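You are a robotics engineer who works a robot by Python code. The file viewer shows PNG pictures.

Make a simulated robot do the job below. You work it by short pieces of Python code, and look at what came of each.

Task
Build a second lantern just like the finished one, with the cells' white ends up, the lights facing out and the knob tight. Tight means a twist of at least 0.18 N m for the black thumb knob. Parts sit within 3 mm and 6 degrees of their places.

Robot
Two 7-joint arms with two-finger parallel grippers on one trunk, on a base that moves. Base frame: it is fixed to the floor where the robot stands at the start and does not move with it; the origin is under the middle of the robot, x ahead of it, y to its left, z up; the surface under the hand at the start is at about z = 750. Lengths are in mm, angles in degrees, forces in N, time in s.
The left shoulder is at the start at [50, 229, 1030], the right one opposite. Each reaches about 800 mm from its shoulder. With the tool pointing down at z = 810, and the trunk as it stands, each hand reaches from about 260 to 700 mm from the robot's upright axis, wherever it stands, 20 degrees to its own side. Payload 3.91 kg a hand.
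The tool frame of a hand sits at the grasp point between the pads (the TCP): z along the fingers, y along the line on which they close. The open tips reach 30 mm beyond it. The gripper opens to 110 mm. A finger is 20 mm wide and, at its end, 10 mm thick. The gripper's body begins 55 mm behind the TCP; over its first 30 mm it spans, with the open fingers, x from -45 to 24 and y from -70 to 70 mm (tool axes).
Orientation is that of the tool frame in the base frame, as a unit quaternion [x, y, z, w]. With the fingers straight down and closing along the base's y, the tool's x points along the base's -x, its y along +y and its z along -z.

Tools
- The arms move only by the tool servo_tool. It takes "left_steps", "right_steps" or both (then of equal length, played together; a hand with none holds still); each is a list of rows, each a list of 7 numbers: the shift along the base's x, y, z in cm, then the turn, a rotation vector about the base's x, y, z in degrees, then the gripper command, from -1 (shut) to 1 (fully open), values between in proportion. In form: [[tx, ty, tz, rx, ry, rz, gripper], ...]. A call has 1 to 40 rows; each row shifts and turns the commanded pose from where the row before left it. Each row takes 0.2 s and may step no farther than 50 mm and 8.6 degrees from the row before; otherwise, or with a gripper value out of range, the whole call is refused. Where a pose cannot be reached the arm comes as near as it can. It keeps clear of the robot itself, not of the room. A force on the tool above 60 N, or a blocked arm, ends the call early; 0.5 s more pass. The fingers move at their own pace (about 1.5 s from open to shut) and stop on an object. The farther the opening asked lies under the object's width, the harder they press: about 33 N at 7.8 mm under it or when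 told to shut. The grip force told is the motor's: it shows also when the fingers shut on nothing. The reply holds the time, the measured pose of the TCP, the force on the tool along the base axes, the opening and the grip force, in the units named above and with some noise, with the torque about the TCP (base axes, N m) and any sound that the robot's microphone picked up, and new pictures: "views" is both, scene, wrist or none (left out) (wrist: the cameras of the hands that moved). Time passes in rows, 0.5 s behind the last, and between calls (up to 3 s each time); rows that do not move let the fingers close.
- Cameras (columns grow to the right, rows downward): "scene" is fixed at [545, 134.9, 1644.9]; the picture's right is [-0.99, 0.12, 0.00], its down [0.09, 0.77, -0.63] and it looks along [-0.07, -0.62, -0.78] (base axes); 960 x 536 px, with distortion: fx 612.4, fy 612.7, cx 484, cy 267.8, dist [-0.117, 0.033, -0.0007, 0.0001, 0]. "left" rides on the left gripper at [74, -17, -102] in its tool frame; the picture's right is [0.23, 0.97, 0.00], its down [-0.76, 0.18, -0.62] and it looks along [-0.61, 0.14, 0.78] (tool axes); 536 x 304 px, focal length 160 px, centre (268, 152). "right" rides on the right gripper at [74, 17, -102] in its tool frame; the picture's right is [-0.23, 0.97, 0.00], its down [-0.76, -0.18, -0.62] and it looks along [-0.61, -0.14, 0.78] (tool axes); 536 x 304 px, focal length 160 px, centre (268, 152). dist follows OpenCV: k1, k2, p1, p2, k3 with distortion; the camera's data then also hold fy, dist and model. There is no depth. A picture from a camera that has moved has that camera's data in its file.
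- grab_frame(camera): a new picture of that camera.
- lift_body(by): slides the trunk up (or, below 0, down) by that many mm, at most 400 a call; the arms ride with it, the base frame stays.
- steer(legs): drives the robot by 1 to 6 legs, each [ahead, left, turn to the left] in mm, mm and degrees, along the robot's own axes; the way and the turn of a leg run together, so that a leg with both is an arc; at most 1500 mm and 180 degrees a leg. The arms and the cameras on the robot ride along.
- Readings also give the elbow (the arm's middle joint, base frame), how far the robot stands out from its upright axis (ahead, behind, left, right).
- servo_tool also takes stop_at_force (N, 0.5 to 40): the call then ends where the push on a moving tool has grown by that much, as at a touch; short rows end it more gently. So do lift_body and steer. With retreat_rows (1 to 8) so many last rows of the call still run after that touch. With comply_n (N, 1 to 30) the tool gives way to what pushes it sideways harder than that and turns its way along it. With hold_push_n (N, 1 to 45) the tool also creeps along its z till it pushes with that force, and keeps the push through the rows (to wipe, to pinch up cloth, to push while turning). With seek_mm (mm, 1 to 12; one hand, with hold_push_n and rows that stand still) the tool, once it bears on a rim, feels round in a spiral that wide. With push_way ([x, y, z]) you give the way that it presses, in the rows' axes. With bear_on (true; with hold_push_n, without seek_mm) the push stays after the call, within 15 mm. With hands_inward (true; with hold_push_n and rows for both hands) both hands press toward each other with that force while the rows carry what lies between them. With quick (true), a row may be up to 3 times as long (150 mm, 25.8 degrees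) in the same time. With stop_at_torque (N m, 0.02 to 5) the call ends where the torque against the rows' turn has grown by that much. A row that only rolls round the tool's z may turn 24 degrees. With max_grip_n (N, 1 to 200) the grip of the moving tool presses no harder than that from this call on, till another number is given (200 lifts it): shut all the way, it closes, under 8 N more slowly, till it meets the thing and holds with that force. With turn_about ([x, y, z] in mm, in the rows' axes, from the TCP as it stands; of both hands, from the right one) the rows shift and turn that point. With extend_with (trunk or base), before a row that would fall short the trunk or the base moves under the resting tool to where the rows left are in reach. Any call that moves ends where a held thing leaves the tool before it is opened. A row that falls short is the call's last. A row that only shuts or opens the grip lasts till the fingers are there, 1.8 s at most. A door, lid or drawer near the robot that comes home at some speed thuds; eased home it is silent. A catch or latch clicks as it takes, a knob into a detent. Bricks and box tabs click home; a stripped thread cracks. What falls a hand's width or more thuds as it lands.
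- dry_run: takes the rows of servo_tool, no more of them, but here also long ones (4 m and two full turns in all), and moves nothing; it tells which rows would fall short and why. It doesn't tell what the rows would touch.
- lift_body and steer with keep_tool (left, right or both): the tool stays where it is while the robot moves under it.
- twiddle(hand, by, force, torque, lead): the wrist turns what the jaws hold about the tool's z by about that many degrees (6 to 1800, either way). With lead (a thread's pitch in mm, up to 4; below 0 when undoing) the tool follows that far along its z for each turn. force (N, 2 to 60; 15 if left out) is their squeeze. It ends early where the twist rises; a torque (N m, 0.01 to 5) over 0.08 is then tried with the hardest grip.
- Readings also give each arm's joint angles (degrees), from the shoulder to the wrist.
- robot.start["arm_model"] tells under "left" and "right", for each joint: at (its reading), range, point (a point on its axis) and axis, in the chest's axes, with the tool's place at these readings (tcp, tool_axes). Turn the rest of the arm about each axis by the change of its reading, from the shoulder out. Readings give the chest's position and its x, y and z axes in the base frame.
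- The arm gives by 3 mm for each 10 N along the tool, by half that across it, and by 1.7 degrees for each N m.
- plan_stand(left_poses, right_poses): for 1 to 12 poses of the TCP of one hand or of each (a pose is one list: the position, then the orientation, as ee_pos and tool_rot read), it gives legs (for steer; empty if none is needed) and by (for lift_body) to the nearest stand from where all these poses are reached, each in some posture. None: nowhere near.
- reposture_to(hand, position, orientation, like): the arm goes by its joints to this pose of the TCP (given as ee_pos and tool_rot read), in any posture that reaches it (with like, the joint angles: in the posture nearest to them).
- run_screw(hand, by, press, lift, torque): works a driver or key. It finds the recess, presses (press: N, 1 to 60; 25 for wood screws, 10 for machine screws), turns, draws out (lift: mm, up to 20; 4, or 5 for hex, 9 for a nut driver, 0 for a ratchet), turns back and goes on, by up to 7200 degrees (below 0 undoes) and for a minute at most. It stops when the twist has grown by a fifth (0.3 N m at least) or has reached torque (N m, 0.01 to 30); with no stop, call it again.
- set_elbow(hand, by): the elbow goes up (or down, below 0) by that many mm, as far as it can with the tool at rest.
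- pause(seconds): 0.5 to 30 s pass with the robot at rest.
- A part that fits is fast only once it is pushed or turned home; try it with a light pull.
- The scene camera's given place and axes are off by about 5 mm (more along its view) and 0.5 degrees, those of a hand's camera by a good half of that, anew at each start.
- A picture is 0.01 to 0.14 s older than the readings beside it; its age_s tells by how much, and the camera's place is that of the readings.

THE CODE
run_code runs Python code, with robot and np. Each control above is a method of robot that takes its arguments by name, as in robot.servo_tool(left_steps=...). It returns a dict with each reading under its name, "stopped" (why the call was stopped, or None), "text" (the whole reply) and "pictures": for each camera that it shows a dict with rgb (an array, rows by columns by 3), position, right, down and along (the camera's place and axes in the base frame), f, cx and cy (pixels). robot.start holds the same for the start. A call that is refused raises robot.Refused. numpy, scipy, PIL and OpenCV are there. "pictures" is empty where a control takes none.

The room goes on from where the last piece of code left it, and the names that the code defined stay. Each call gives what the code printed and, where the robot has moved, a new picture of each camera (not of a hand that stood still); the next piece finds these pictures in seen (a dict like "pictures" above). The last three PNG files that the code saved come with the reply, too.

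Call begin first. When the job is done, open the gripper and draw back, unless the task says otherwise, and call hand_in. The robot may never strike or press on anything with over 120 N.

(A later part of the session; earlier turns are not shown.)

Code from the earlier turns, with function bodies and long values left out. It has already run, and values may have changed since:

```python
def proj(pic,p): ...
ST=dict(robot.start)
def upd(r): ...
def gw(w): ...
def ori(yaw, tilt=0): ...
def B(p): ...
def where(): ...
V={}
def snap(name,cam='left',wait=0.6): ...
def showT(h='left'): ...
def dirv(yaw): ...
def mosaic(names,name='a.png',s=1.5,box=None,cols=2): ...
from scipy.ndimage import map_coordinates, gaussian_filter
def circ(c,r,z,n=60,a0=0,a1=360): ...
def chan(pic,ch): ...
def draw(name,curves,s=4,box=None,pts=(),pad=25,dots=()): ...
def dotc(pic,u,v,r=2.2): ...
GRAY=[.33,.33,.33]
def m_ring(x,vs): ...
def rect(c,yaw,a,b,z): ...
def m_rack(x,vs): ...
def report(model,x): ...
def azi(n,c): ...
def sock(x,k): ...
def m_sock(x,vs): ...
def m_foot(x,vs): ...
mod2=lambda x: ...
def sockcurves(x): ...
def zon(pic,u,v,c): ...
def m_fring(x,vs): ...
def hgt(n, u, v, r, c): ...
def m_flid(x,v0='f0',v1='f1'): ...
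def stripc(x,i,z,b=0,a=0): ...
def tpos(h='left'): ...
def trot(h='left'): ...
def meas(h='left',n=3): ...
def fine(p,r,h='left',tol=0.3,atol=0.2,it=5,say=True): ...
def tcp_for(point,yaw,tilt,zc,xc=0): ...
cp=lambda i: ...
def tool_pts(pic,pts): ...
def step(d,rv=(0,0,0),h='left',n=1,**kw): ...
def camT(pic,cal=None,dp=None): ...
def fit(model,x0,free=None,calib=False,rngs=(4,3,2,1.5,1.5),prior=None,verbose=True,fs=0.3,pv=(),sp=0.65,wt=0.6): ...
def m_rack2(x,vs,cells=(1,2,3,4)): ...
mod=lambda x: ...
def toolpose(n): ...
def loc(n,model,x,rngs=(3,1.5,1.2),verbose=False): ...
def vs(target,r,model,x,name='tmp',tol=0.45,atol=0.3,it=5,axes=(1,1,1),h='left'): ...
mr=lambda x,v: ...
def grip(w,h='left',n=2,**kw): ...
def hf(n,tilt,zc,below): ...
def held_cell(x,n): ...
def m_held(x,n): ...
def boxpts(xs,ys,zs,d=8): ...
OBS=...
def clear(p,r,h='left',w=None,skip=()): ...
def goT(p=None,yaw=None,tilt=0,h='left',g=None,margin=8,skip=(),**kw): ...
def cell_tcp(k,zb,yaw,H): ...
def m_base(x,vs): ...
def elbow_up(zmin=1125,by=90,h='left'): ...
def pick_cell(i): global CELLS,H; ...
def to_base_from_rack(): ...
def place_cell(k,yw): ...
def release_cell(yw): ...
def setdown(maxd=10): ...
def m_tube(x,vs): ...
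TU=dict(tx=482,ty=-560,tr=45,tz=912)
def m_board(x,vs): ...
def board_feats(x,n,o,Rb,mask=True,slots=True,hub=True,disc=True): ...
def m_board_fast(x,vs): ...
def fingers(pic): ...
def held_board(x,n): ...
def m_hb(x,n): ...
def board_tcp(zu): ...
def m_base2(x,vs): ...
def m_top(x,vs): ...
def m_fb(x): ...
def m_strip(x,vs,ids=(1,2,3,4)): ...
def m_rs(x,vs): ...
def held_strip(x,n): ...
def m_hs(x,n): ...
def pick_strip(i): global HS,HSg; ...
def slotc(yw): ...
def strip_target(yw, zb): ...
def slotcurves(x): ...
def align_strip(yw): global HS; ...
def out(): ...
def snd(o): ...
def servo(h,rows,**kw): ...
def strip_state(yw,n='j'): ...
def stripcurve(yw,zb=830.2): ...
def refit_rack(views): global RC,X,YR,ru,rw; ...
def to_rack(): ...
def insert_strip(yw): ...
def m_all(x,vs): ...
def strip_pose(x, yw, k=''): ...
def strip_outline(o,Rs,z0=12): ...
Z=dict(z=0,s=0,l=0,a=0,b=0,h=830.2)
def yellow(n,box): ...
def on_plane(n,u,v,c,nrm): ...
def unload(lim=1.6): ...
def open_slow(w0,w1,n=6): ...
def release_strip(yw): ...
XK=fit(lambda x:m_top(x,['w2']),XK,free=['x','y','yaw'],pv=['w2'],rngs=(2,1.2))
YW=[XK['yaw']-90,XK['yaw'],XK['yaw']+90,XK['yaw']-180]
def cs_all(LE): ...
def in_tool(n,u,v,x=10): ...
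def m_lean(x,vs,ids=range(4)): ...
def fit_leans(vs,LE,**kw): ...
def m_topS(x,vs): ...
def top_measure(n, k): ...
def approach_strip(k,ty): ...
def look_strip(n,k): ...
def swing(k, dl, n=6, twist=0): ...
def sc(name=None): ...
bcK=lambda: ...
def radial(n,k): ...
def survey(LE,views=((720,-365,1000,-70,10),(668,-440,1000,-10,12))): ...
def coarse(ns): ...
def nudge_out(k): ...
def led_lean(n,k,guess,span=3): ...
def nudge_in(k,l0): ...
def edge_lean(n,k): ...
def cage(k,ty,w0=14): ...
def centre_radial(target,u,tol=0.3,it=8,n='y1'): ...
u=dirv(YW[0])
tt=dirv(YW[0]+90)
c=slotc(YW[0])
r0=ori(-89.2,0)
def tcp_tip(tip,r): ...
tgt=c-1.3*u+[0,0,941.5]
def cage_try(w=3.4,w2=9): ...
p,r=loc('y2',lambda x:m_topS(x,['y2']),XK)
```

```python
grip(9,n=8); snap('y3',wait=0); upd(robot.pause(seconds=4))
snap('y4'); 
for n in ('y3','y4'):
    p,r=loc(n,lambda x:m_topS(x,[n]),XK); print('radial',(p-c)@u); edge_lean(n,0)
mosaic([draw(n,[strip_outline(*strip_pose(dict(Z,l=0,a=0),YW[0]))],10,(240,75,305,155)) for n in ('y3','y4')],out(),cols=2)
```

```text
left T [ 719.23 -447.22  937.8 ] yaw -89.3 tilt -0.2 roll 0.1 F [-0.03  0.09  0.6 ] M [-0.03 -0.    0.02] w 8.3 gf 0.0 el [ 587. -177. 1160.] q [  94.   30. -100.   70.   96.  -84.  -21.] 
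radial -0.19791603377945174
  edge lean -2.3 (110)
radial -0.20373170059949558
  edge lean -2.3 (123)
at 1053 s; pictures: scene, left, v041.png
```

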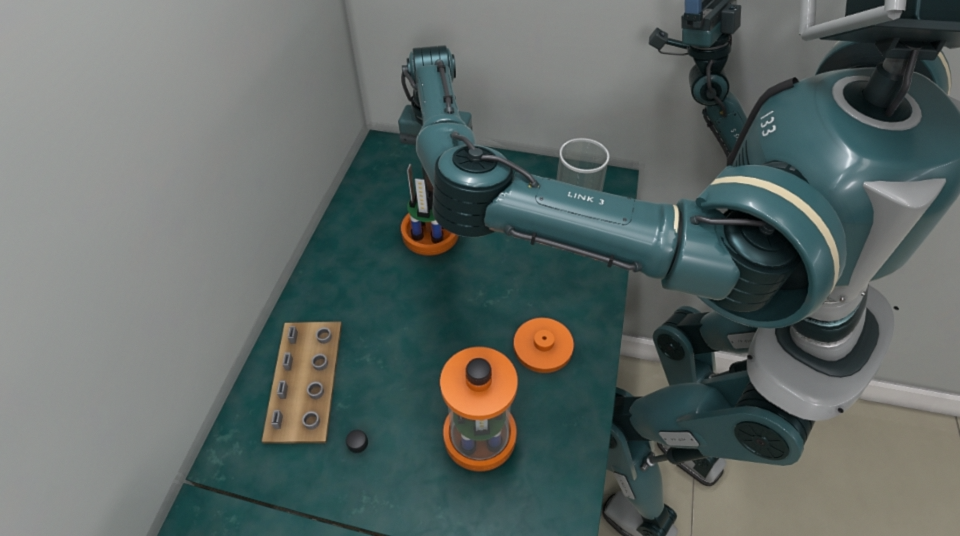

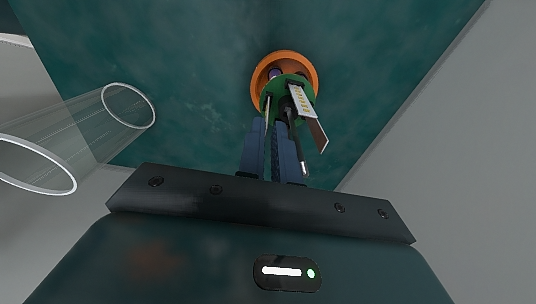

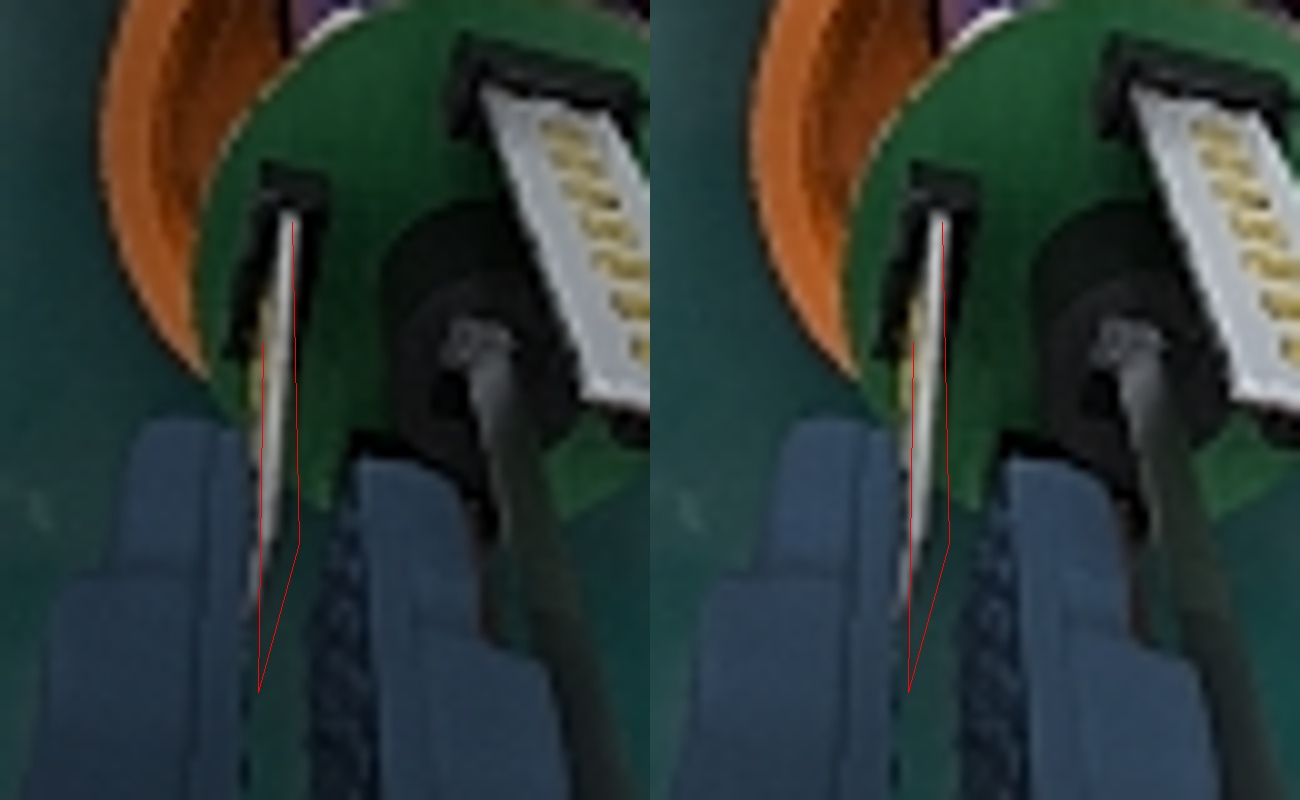

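```python
def top_off(n,k=0):
    I=chan(V[n],GRAY); cam=camT(V[n]); s=np.sign((cam['position']-slotc(YW[k]))@dirv(YW[k]+90)); res=[]
    for zs in (np.linspace(12,22,8),np.linspace(76,87,10)):
        ds=np.arange(-8,8,0.05); val=[]
        for d in ds:
            f=lambda dx:map_coordinates(I,proj(cam,slotc(YW[k])+(d+dx)*dirv(YW[k])+8*s*dirv(YW[k]+90)+np.outer(830.2+zs,[0,0,1]))[:,::-1].T,order=3).mean() if False else map_coordinates(I,proj(cam,slotc(YW[k])+(d+dx)*dirv(YW[k])+8*s*dirv(YW[k]+90)+np.outer(830.2+zs,[0,0,1]))[:,::-1].T,order=1).mean()
            val.append(f(0.5)+f(0)+f(-0.5)-3*f(1.8))
        res.append(ds[np.argmax(val)])
    return np.round(res,2)
e=centre_radial(c+0.2*u+[0,0,940],u,tol=0.2,n='y2')
grip(4.2,n=20,max_grip_n=4)
ims=[]
for i in range(4):
    n='r%d'%i; snap(n,wait=0.7); p,r=loc(n,lambda x:m_topS(x,[n]),XK); print('radial %.2f w %.1f'%((p-c)@u,V[n]['w']),top_off(n))
    ims.append(draw(n,[strip_outline(*strip_pose(dict(Z,l=0,a=0),YW[0]))],10,(255,85,285,145)))
mosaic(ims,out(),cols=4)
```

```text
radial err 0.39 z 937.7
  radial err -0.58 z 936.7
  radial err 0.37 z 938.0
  radial err 0.55 z 937.2
  radial err -0.71 z 939.1
  radial err 0.39 z 937.1
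  radial err -0.03 z 938.5
left T [ 719.57 -446.67  937.7 ] yaw -89.5 tilt -0.3 roll 0.0 F [-0.33 -0.86 -0.3 ] M [ 0.02 -0.02 -0.02] w 4.5 gf 0.1 el [ 591. -176. 1156.] q [  94.   30. -100.   70.   96.  -84.  -21.] 
radial 0.26 w 4.5 [0.35 0.15]
radial 0.28 w 4.5 [ 0.3 -0.3]
radial 0.28 w 4.5 [ 0.3 -0.3]
radial 0.29 w 4.5 [ 0.3 -0.3]
at 1069 s; pictures: scene, left, v042.png
```

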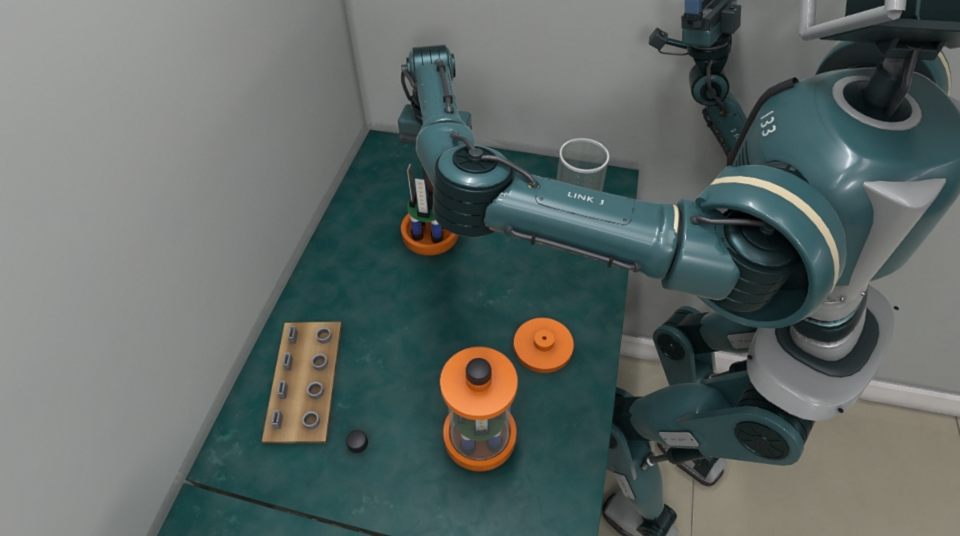

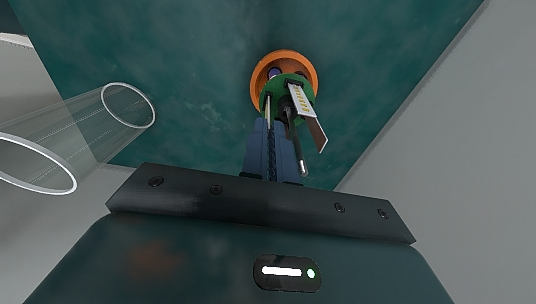

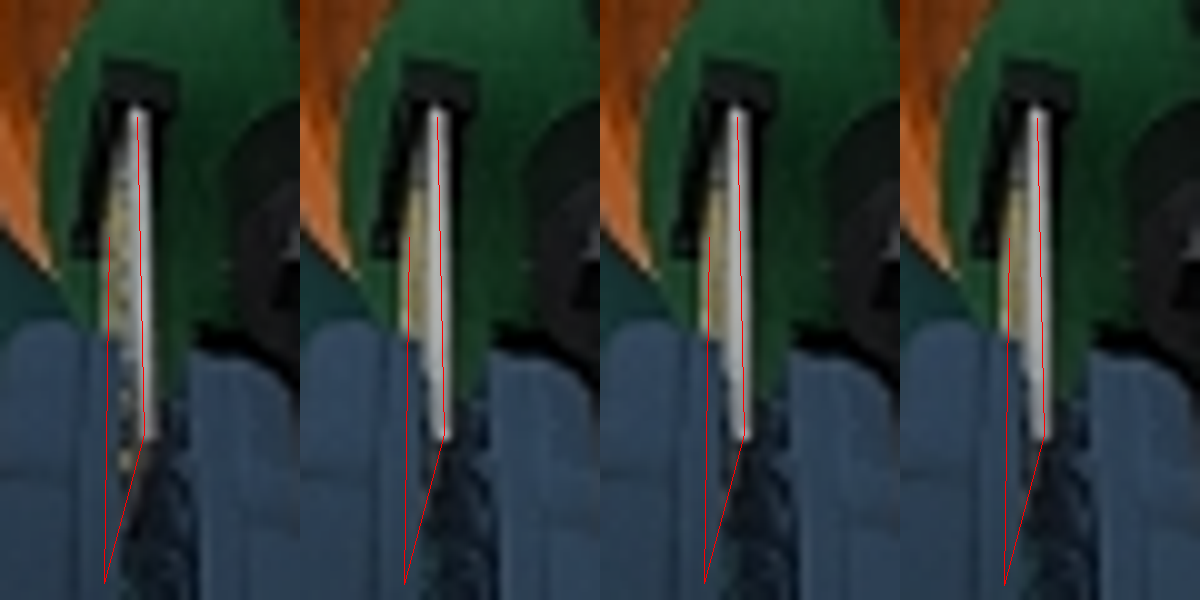

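```python
def obs(n='r0',wait=1.5):
    snap(n,wait=wait); p,r=loc(n,lambda x:m_topS(x,[n]),XK); rad=(p-c)@u; w=V[n]['w']; f,t=top_off(n)
    print('tool %.2f z %.1f w %.1f | foot %.2f top %.2f lean %.2f | gap out %.2f in %.2f'%(rad,p[2],w,f,t,np.degrees((t-f)/64.5),t-(rad-w/2+1.55),(rad+w/2-1.25)-t)); return rad,w,f,t
for i in range(8):
    step(0.2*u,n=4)
    rad,w,f,t=obs()
    if t>f+0.1: break
obs(wait=3)
mosaic([draw('r0',[strip_outline(*strip_pose(dict(Z,l=0,a=0),YW[0]))],10,(255,85,285,145))],out())
```

```text
tool 0.28 z 938.7 w 4.5 | foot 0.30 top -0.30 lean -0.53 | gap out 0.12 in 1.58
tool 0.28 z 938.7 w 4.5 | foot 0.30 top -0.30 lean -0.53 | gap out 0.12 in 1.58
tool 0.27 z 938.7 w 4.5 | foot 0.30 top -0.30 lean -0.53 | gap out 0.13 in 1.57
tool 0.28 z 938.6 w 4.5 | foot 0.30 top -0.30 lean -0.53 | gap out 0.12 in 1.58
tool 0.27 z 938.6 w 4.5 | foot 0.30 top -0.30 lean -0.53 | gap out 0.13 in 1.57
tool 0.27 z 938.6 w 4.5 | foot 0.30 top -0.30 lean -0.53 | gap out 0.13 in 1.57
tool 0.29 z 938.5 w 4.5 | foot 0.30 top -0.30 lean -0.53 | gap out 0.11 in 1.59
tool 0.28 z 938.6 w 4.5 | foot 0.30 top -0.30 lean -0.53 | gap out 0.12 in 1.58
tool 0.28 z 938.6 w 4.5 | foot 0.30 top -0.30 lean -0.53 | gap out 0.12 in 1.58
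at 1092 s; pictures: scene, v043.png
```

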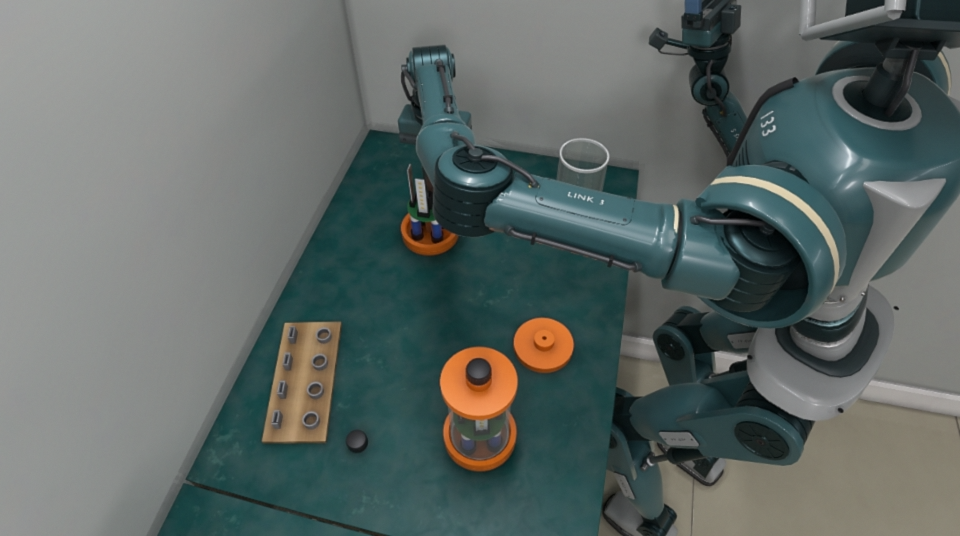

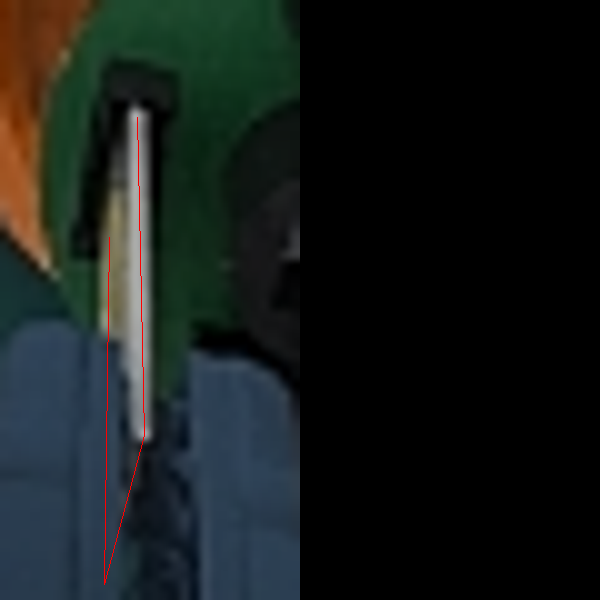

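```python
grip(9,n=6); obs(wait=0.5); obs(wait=3)
mosaic([draw('r0',[strip_outline(*strip_pose(dict(Z,l=0,a=0),YW[0]))],10,(255,85,285,145))],out())
```

```text
left T [ 719.57 -446.67  937.7 ] yaw -89.5 tilt -0.3 roll 0.0 F [-0.35  0.41 -0.5 ] M [ 0.01 -0.02  0.01] w 8.5 gf 0.0 el [ 591. -176. 1156.] q [  94.   30. -100.   70.   96.  -84.  -21.] 
tool 0.29 z 938.6 w 8.5 | foot 0.30 top -0.30 lean -0.53 | gap out 2.11 in 3.59
tool 0.28 z 938.7 w 8.5 | foot 0.30 top -0.30 lean -0.53 | gap out 2.12 in 3.58
at 1097 s; pictures: scene, left, v044.png
```

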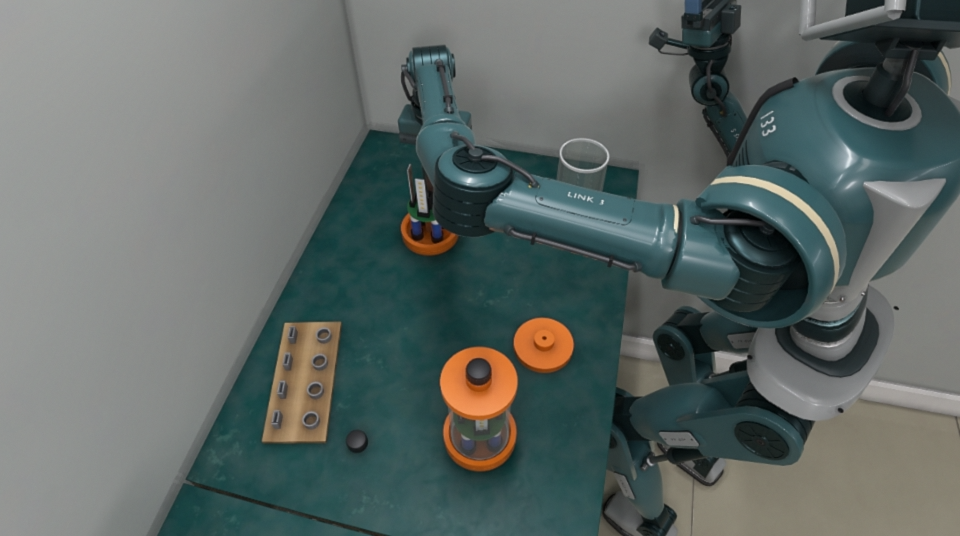

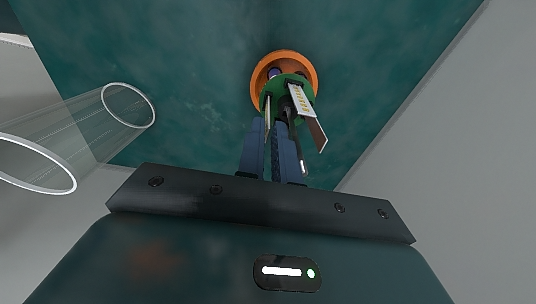

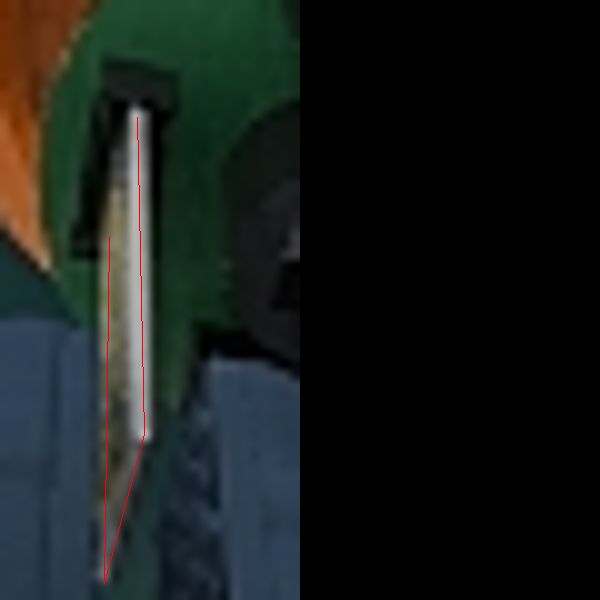

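```python
grip(14,n=8); obs(wait=0.5)
step([0,0,16],n=4); step([0,0,54],n=6); showT()
grip(14,n=2,max_grip_n=200)
goT([715,-400,1018],-80,5,g=gw(14),skip=('rod',))
ns=survey(None); LE=coarse(ns); print(LE); XL=fit_leans(ns,LE)
```

```text
left T [ 719.57 -446.67  937.7 ] yaw -89.5 tilt -0.3 roll 0.0 F [ 0.17 -0.47  0.  ] M [ 0.01 -0.02 -0.01] w 13.6 gf 0.1 el [ 591. -176. 1156.] q [  94.   30. -100.   70.   96.  -84.  -21.] 
tool 0.28 z 938.6 w 13.6 | foot 0.30 top -0.30 lean -0.53 | gap out 4.67 in 6.13
left T [ 717.74 -446.58 1010.4 ] yaw -89.5 tilt -0.1 roll 0.1 F [ 0.19  0.07 -0.5 ] M [ 0.   -0.01 -0.02] w 13.6 gf 0.1 el [ 590. -178. 1189.] q [102.  30. -99.  69. 100. -91. -22.] 
left T [ 717.83 -446.54 1010.2 ] yaw -89.5 tilt -0.3 roll 0.0 F [-0.13  0.38  0.6 ] M [-0.01  0.03  0.01] w 13.6 gf 0.1 el [ 586. -177. 1192.] q [102.  30. -99.  69. 100. -91. -22.] 
left T [ 715.31 -398.79 1016.9 ] yaw -79.9 tilt 5.3 roll 0.3 F [ 0.51 -0.56 -0.2 ] M [0.03 0.02 0.01] w 13.6 gf 0.0 el [ 583. -112. 1193.] q [103.  42. -98.  81. 100. -87. -12.] 
[np.float64(-0.19999999999999485), np.float64(0.2000000000000055), np.float64(5.329070518200751e-15), np.float64(-0.399999999999995)]
0 yaw 1 lean -0.1 side -0.1 twist 1.4 foot -0.0 0.2 z 830.3 | middle in -0.2 top in -0.3 lat 0.3
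1 yaw 91 lean 0.1 side 0.2 twist -1.1 foot 0.1 -0.1 z 830.3 | middle in 0.2 top in 0.2 lat -0.5
2 yaw 181 lean -0.1 side -0.1 twist -0.2 foot -0.0 0.0 z 830.2 | middle in -0.1 top in -0.1 lat 0.1
3 yaw -89 lean 0.1 side 0.0 twist -0.9 foot -0.1 0.0 z 830.2 | middle in -0.0 top in 0.0 lat -0.0
at 1108 s; pictures: scene, left, v045.png
```

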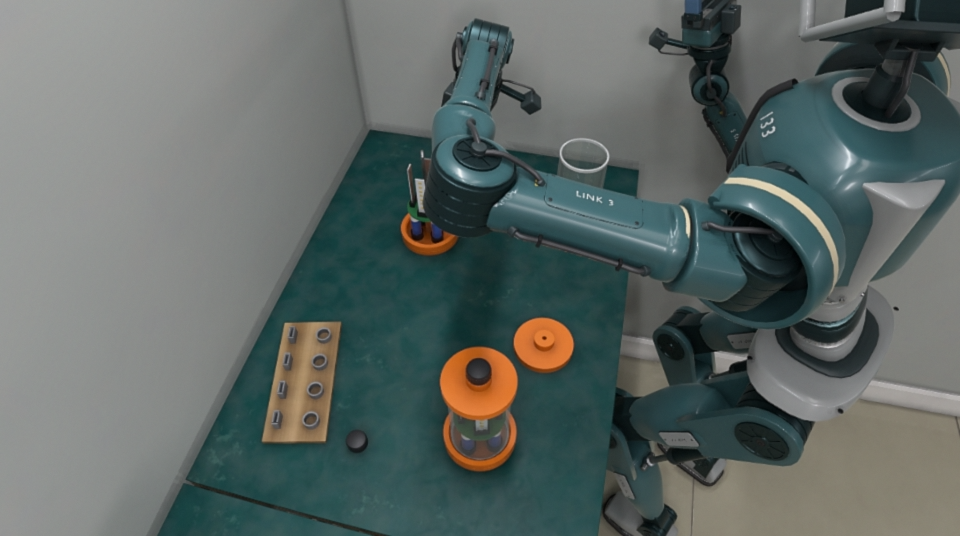

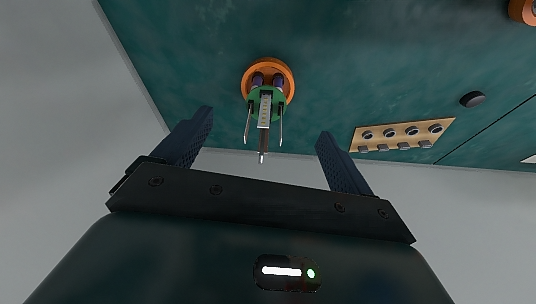

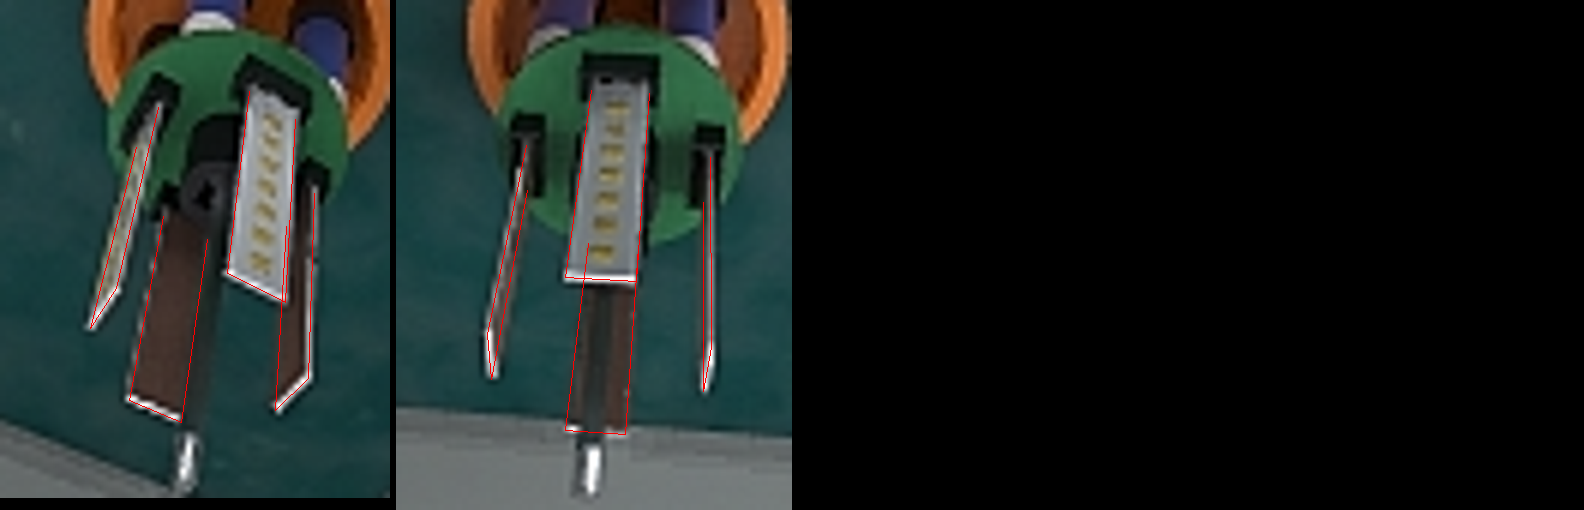

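```python
showT('right')
goT([560,-440,1010],-90,10,g=1)
goT([490,-450,985],-90,12,g=1); snap('t0')
goT([478,-530,985],-60,3,g=1); snap('t1')
TU.update(tx=477,ty=-558,tr=45,tz=917)
mosaic([draw(n,[f[1] for f in m_tube(TU,[n])],3,pad=20) for n in ('t0','t1')],out(),cols=2)
```

```text
right T [ 336.82 -647.46 1235.8 ] yaw -24.5 tilt 165.1 roll -0.0 F [-0.16 -0.16 -0.3 ] M [-0.03 -0.01 -0.02] w 110.0 gf 0.1 el [  87. -603.  835.] q [   6.    5.  -17.  137. -158.  -26.  151.] 
left T [ 559.86 -438.71 1010.9 ] yaw -90.4 tilt 10.3 roll 0.1 F [ 0.29 -0.53  0.8 ] M [-0.01  0.02  0.  ] w 109.6 gf 0.1 el [ 582. -106. 1196.] q [103.  43. -95. 112.  99. -80.   8.] 
left T [ 489.01 -448.48  984.3 ] yaw -89.7 tilt 11.6 roll -0.1 F [-0.13  0.06 -0.1 ] M [0.02 0.01 0.  ] w 109.6 gf 0.0 el [ 586. -130. 1193.] q [102.  39. -97. 123.  94. -75.  24.] 
left T [ 476.54 -531.78  986.3 ] yaw -60.2 tilt 3.4 roll 0.3 F [-0.19  0.25 -0.3 ] M [-0.02 -0.02  0.02] w 109.6 gf 0.1 el [ 573. -241. 1209.] q [104.  17. -98. 103.  99. -81.  54.]
at 1115 s; pictures: scene, left, v046.png
```

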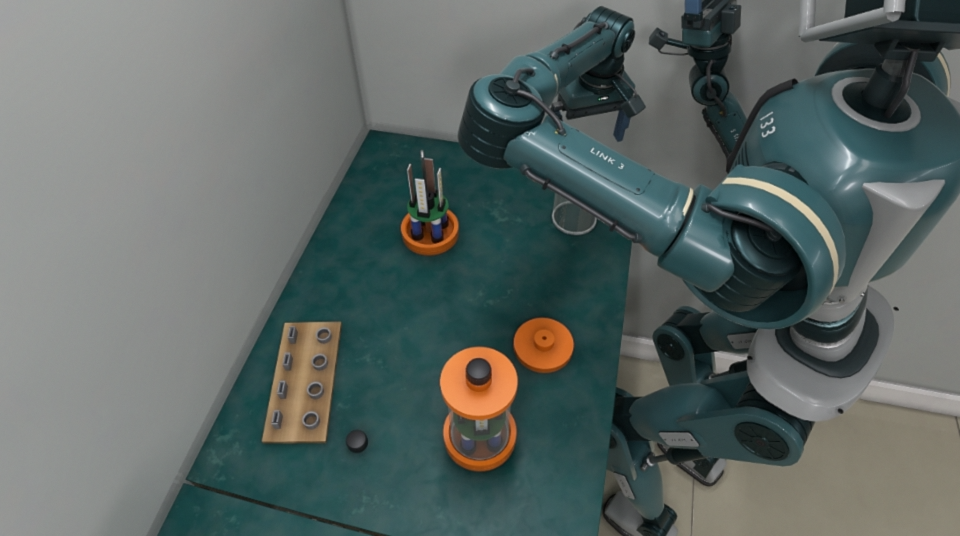

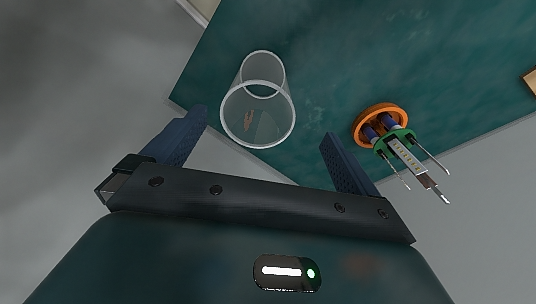

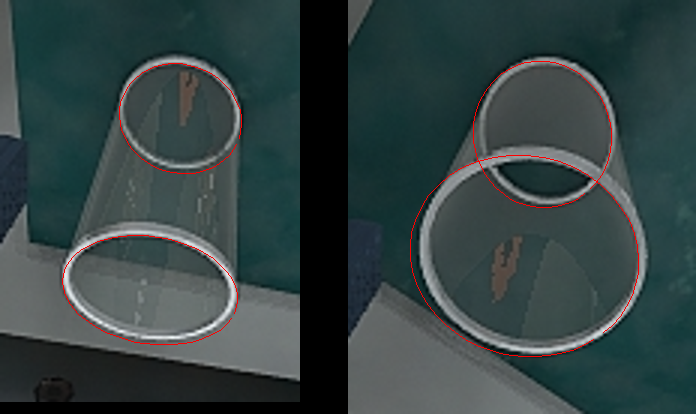

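```python
def m_tube2(x,vs):
    F=[]
    for n in vs:
        for c,z1 in (((x['tx'],x['ty']),x['tz']),((x['tx']+x['ex'],x['ty']+x['ey']),x['t0']+x['th'])):
            a=azi(n,c); z0=z1-x['th']; ro,ri=x['tr'],x['ti']; rm=(ro+ri)/2
            F+=[([n],circ(c,ro,z1,24,a+105,a+255),circ(c,rm,z1,24,a+105,a+255),GRAY,1,8),
                ([n],circ(c,ri,z1,24,a-75,a+75),circ(c,rm,z1,24,a-75,a+75),GRAY,1,8),
                ([n],circ(c,ro,z0,20,a-60,a+60),circ(c,rm,z1,20,a-60,a+60),GRAY,1,8),
                ([n],circ(c,ri,z0,20,a+120,a+240),circ(c,rm,z1,20,a+120,a+240),GRAY,1,8)]
    return F
TU=dict(tx=479.5,ty=-555.5,tr=45,ti=42,tz=917,th=4,t0=752,ex=0,ey=0)
TU=fit(lambda x:m_tube2(x,['t0','t1']),TU,free=['tx','ty','tr','ti','tz','th'],pv=['t0','t1'],rngs=(3,2,1.5,1.2,1.2))
mosaic([draw(n,[f[1] for f in m_tube2(TU,[n])],6,pad=10) for n in ('t0','t1')],out(),cols=2)
```

```text
n 342 mad 0.20 tx=476.96(0.48) ty=-554.60(0.52) tr=44.53(0.17) ti=41.22(0.12) tz=916.44(0.43) th=-0.02(0.42)
dp {'t0': [1.0, 0.6, 0.6], 't1': [-1.0, -0.6, -1.0]}
at 1115 s; pictures: v047.png
```

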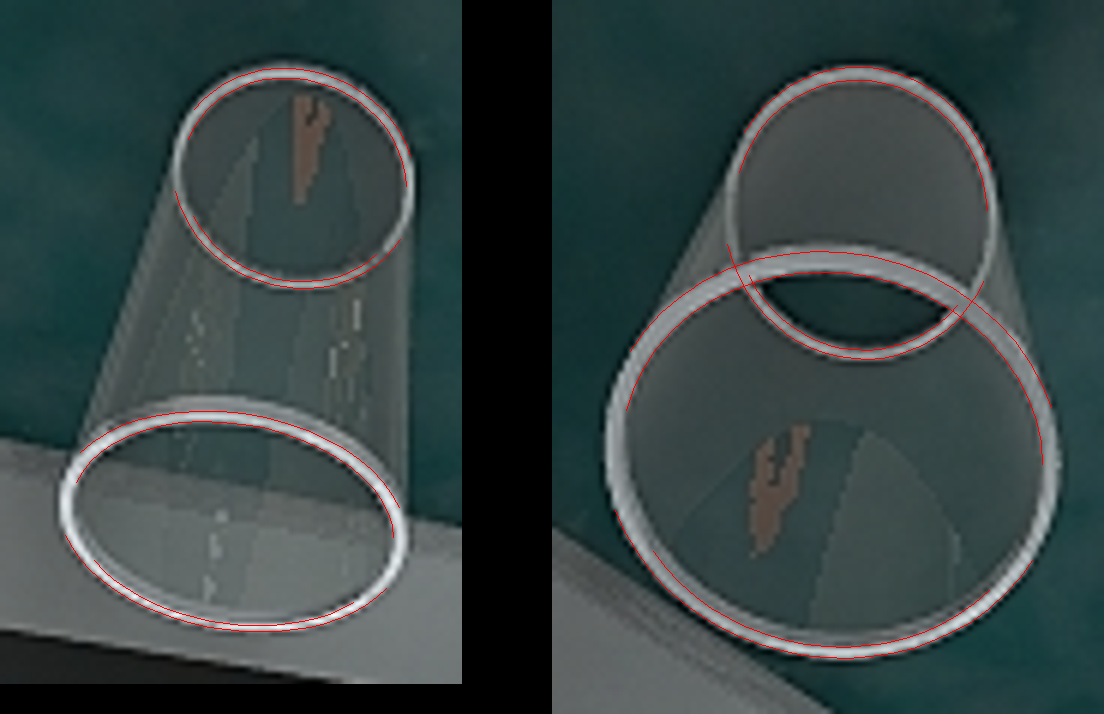

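```python
def m_tube3(x,vs):
    F=[]
    for n in vs:
        for c,z1 in (((x['tx'],x['ty']),x['tz']),((x['tx']+x['ex'],x['ty']+x['ey']),x['t0'])):
            a=azi(n,c); ro,ri=x['tr'],x['ti']; rm=(ro+ri)/2
            F+=[([n],circ(c,ro,z1,30,a+80,a+280),circ(c,rm,z1,30,a+80,a+280),GRAY,1,8),
                ([n],circ(c,ri,z1,30,a-100,a+100),circ(c,rm,z1,30,a-100,a+100),GRAY,1,8)]
    return F
TU['t0']=755
OBS['tube']=(477,-554.6,45,917)
goT([477,-554.6,965],-60,0,g=1,skip=('tube',)); snap('t2')
TU=fit(lambda x:m_tube3(x,['t0','t1','t2']),TU,free=['tx','ty','tr','ti','tz','t0'],pv=['t0','t1','t2'],rngs=(2,1.5,1.2,1.2))
p,r=vs([TU['tx'],TU['ty'],962],ori(-60,0),m_tube3,TU,'t3',tol=0.7,atol=0.25,it=4,axes=(1,1,0))
mosaic([draw(n,[f[1] for f in m_tube3(TU,[n])],6,pad=10) for n in ('t3',)],out(),cols=1)
```

```text
left T [ 478.37 -556.36  964.3 ] yaw -60.1 tilt -0.2 roll 0.0 F [-0.22 -0.29 -0.8 ] M [ 0.02 -0.02  0.  ] w 109.6 gf 0.0 el [ 567. -271. 1191.] q [ 100.   12. -100.   95.  100.  -82.   51.] 
n 347 mad 0.13 tx=476.75(0.45) ty=-553.14(0.75) tr=43.84(0.30) ti=40.78(0.27) tz=918.09(1.02) t0=756.26(1.97)
dp {'t0': [0.9, -0.2, 0.5], 't1': [-0.6, 0.0, -1.0], 't2': [-0.3, 0.2, 0.5]}
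  vs [-0.91  4.04 -0.  ] [-0.02 -0.06  0.04] dp [-0.32  0.22  0.6 ]
  vs [-0.91  0.39 -0.  ] [-0.03 -0.07  0.11] dp [-0.42  0.79  0.  ]
  vs [-0.67 -0.54 -0.  ] [-0.05 -0.04  0.06] dp [-0.86 -0.19 -0.32]
  vs [ 0.24 -0.3  -0.  ] [-0.07 -0.09  0.12] dp [-0.36 -0.39 -0.38]
at 1120 s; pictures: scene, left, v048.png
```

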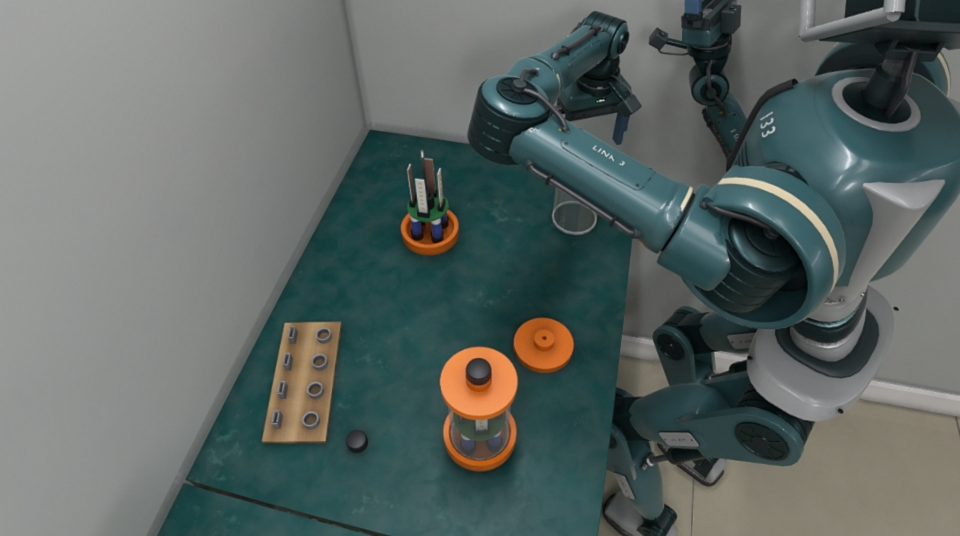

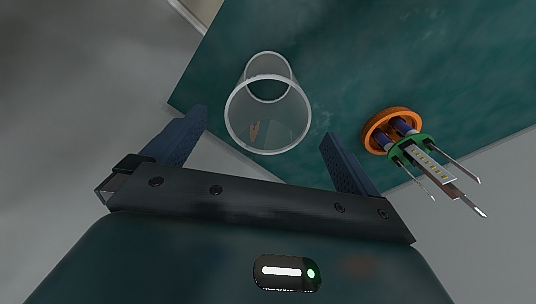

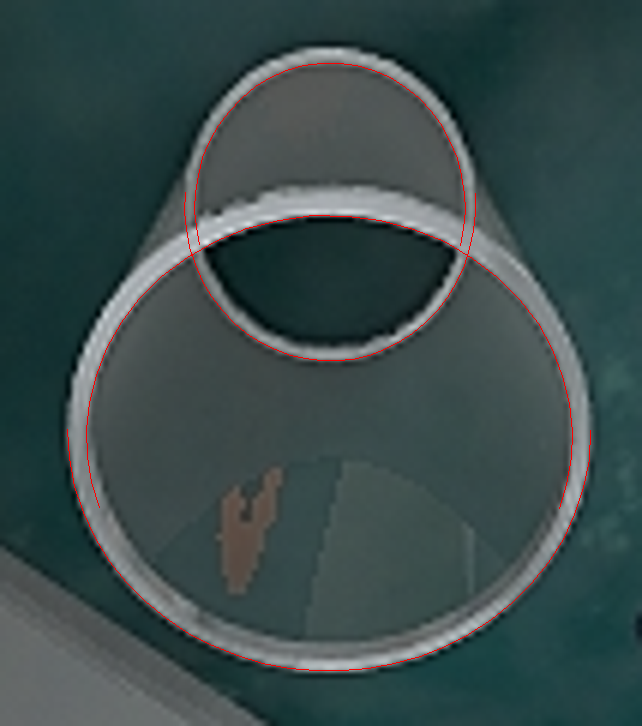

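```python
step([0,0,912-tpos()[2]],n=8,stop_at_force=4); print(ST['stopped']); assert not ST['stopped']
snap('t4')
TU=fit(lambda x:m_tube3(x,['t0','t1','t2','t3','t4']),TU,free=['tx','ty','tr','ti','tz','t0'],pv=['t0','t1','t2','t3','t4'],rngs=(2,1.5,1.2,1.2))
p,r=vs([TU['tx'],TU['ty'],912],ori(-60,0),m_tube3,TU,'t5',tol=0.6,atol=0.2,it=4,axes=(1,1,0))
print(p)
mosaic([draw(n,[f[1] for f in m_tube3(TU,[n])]+fingers(V[n]),4,pad=10) for n in ('t5',)],out(),cols=1)
```

```text
None
n 542 mad 0.14 tx=476.96(0.38) ty=-553.01(0.53) tr=43.81(0.25) ti=40.79(0.23) tz=918.06(0.80) t0=756.11(1.62)
dp {'t0': [1.1, -0.1, 0.5], 't1': [-0.4, 0.2, -1.1], 't2': [-0.1, 0.3, 0.4], 't3': [-0.2, -0.2, -0.4], 't4': [-0.4, -0.2, 0.6]}
  vs [ 0.47 -0.33  0.  ] [-0.12  0.01  0.12] dp [-0.5 -0.2  0.8]
[ 476.49 -552.68  911.58]
at 1124 s; pictures: scene, left, v049.png
```

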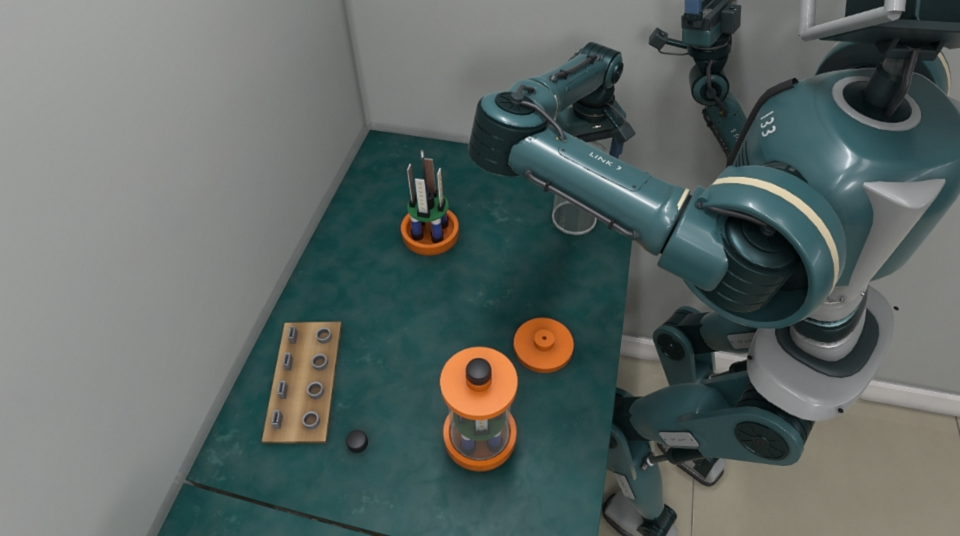

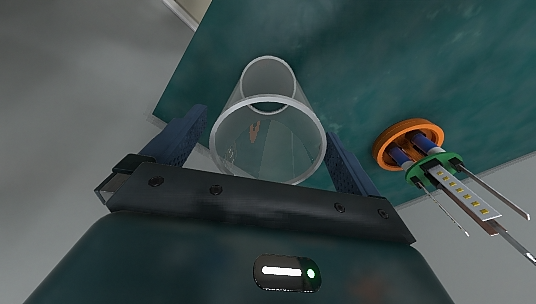

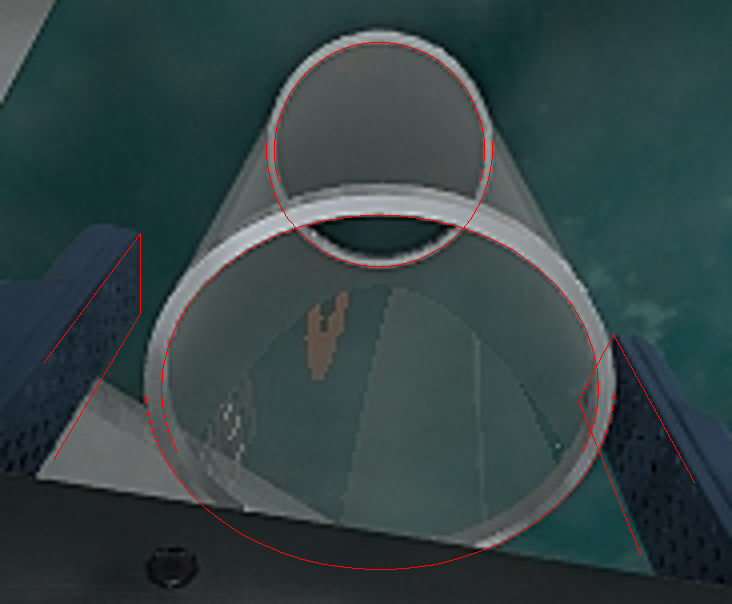

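```python
grip(96,n=4); grip(0,n=8,max_grip_n=20)
snap('t6'); 
step([0,0,15],n=5); upd(robot.pause(seconds=1)); showT()
snap('t7')
def tube_in_hand(n,zt):
    # zt: tool z of the tube's top; fit the two ring centres in the tool frame
    p,r=toolpose(n)
    def m(x):
        F=[]; cam=r.inv().apply(camT(V[n])['position']-p)
        for cx,cy,z in ((x['ax'],x['ay'],x['z']),(x['bx'],x['by'],x['z']+162)):
            a=np.degrees(np.arctan2(cam[1]-cy,cam[0]-cx)); W=lambda P:r.apply(P)+p; cc=(cx,cy); ro,ri=TU['tr'],TU['ti']; rm=(ro+ri)/2
            F+=[([n],W(circ(cc,ro,z,40,a+60,a+300)),W(circ(cc,rm,z,40,a+60,a+300)),GRAY,1,8),
                ([n],W(circ(cc,ri,z,40,a-120,a+120)),W(circ(cc,rm,z,40,a-120,a+120)),GRAY,1,8)]
        return F
    x=fit(m,dict(ax=0,ay=0,bx=0,by=0,z=zt),rngs=(2,1.5,1.2,1.2))
    return x,m(x)
for n in ('t6','t7'): TH_,F=tube_in_hand(n,-6.5)
mosaic([draw('t7',[f[1] for f in F],5,pad=10)],out(),cols=1)
```

```text
left T [ 476.91 -551.89  911.9 ] yaw -60.1 tilt -0.2 roll 0.0 F [-0.19 -0.07 -0.1 ] M [ 0.05  0.02 -0.02] w 96.0 gf 0.1 el [ 568. -274. 1169.] q [  96.   12. -104.   96.   95.  -77.   52.] 
left T [ 477.1  -551.82  911.9 ] yaw -60.1 tilt -0.2 roll 0.0 F [-0.23  0.34 -0.7 ] M [ 0.01  0.   -0.02] w 87.5 gf 19.1 el [ 568. -274. 1169.] q [  96.   12. -104.   96.   95.  -77.   52.] 
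left T [ 477.03 -551.32  925.4 ] yaw -60.1 tilt -0.2 roll 0.0 F [-0.29  0.22 -0.9 ] M [-0.03  0.02  0.01] w 87.5 gf 19.5 el [ 569. -275. 1176.] q [  97.   12. -103.   96.   96.  -78.   52.] 
n 91 mad 0.11 ax=-0.50(0.20) ay=-0.13(0.22) bx=-0.80(0.21) by=0.20(0.17) z=-6.63(0.52)
n 89 mad 0.10 ax=-0.51(0.20) ay=-0.10(0.24) bx=-0.83(0.21) by=0.19(0.17) z=-6.56(0.52)
at 1131 s; pictures: scene, left, v050.png
```

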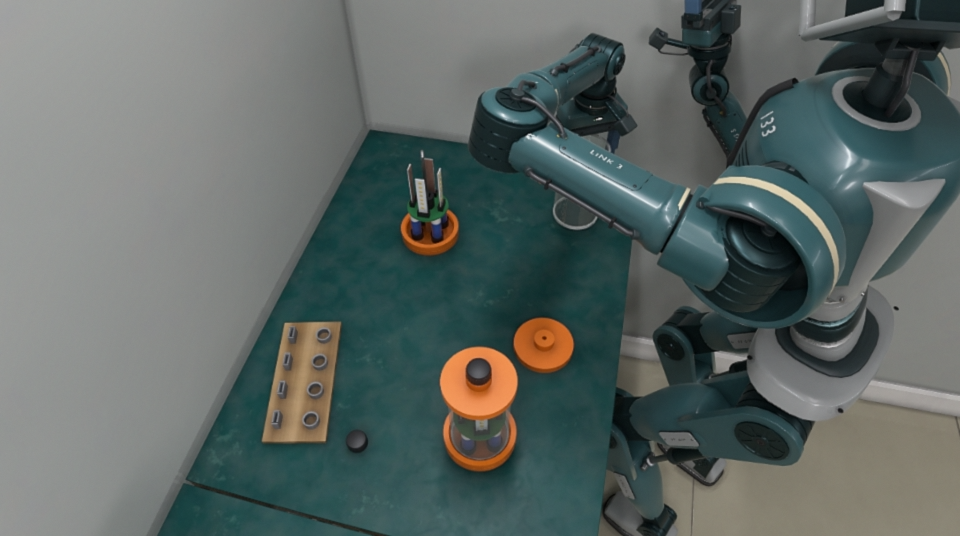

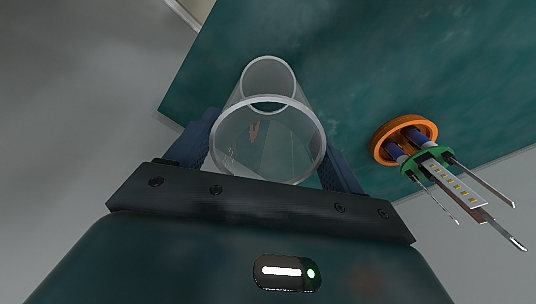

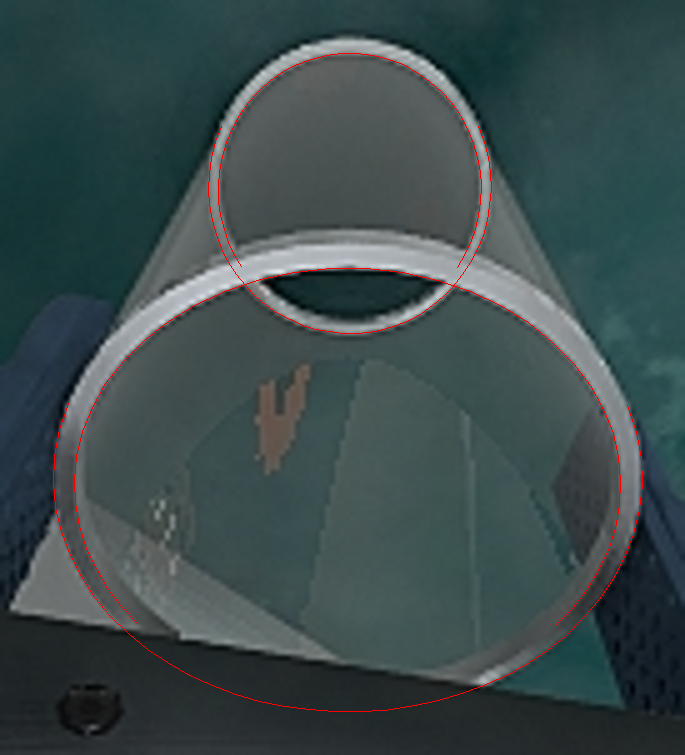

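```python
OBS.pop('tube',None)
goT([560,-480,950],-60,0)
goT([600,-455,1150],-60,0)
d=B(np.array([745.2,-448.6,1145])-tpos())/10
rows=[[*(d/5).tolist(),0,0,0,-1]]*5+[[0,0,-4.5,0,0,0,-1]]*5
print(robot.dry_run(left_steps=rows)['text'])
```

```text
left T [ 559.71 -480.62  951.7 ] yaw -59.5 tilt 0.1 roll -0.2 F [ 0.41  0.35 -1.6 ] M [0.03 0.03 0.  ] w 87.5 gf 20.0 el [ 586. -182. 1187.] q [ 100.   28. -102.  100.   98.  -81.   40.] 
left T [ 599.81 -453.23 1152.2 ] yaw -60.2 tilt 0.0 roll 0.2 F [ 0.21  0.6  -2.7 ] M [-0.01  0.02 -0.01] w 87.5 gf 20.0 el [ 561. -167. 1271.] q [ 118.   30.  -93.   85.  113. -102.   26.] 
every row is in reach
at 1134 s; pictures: scene, left
```

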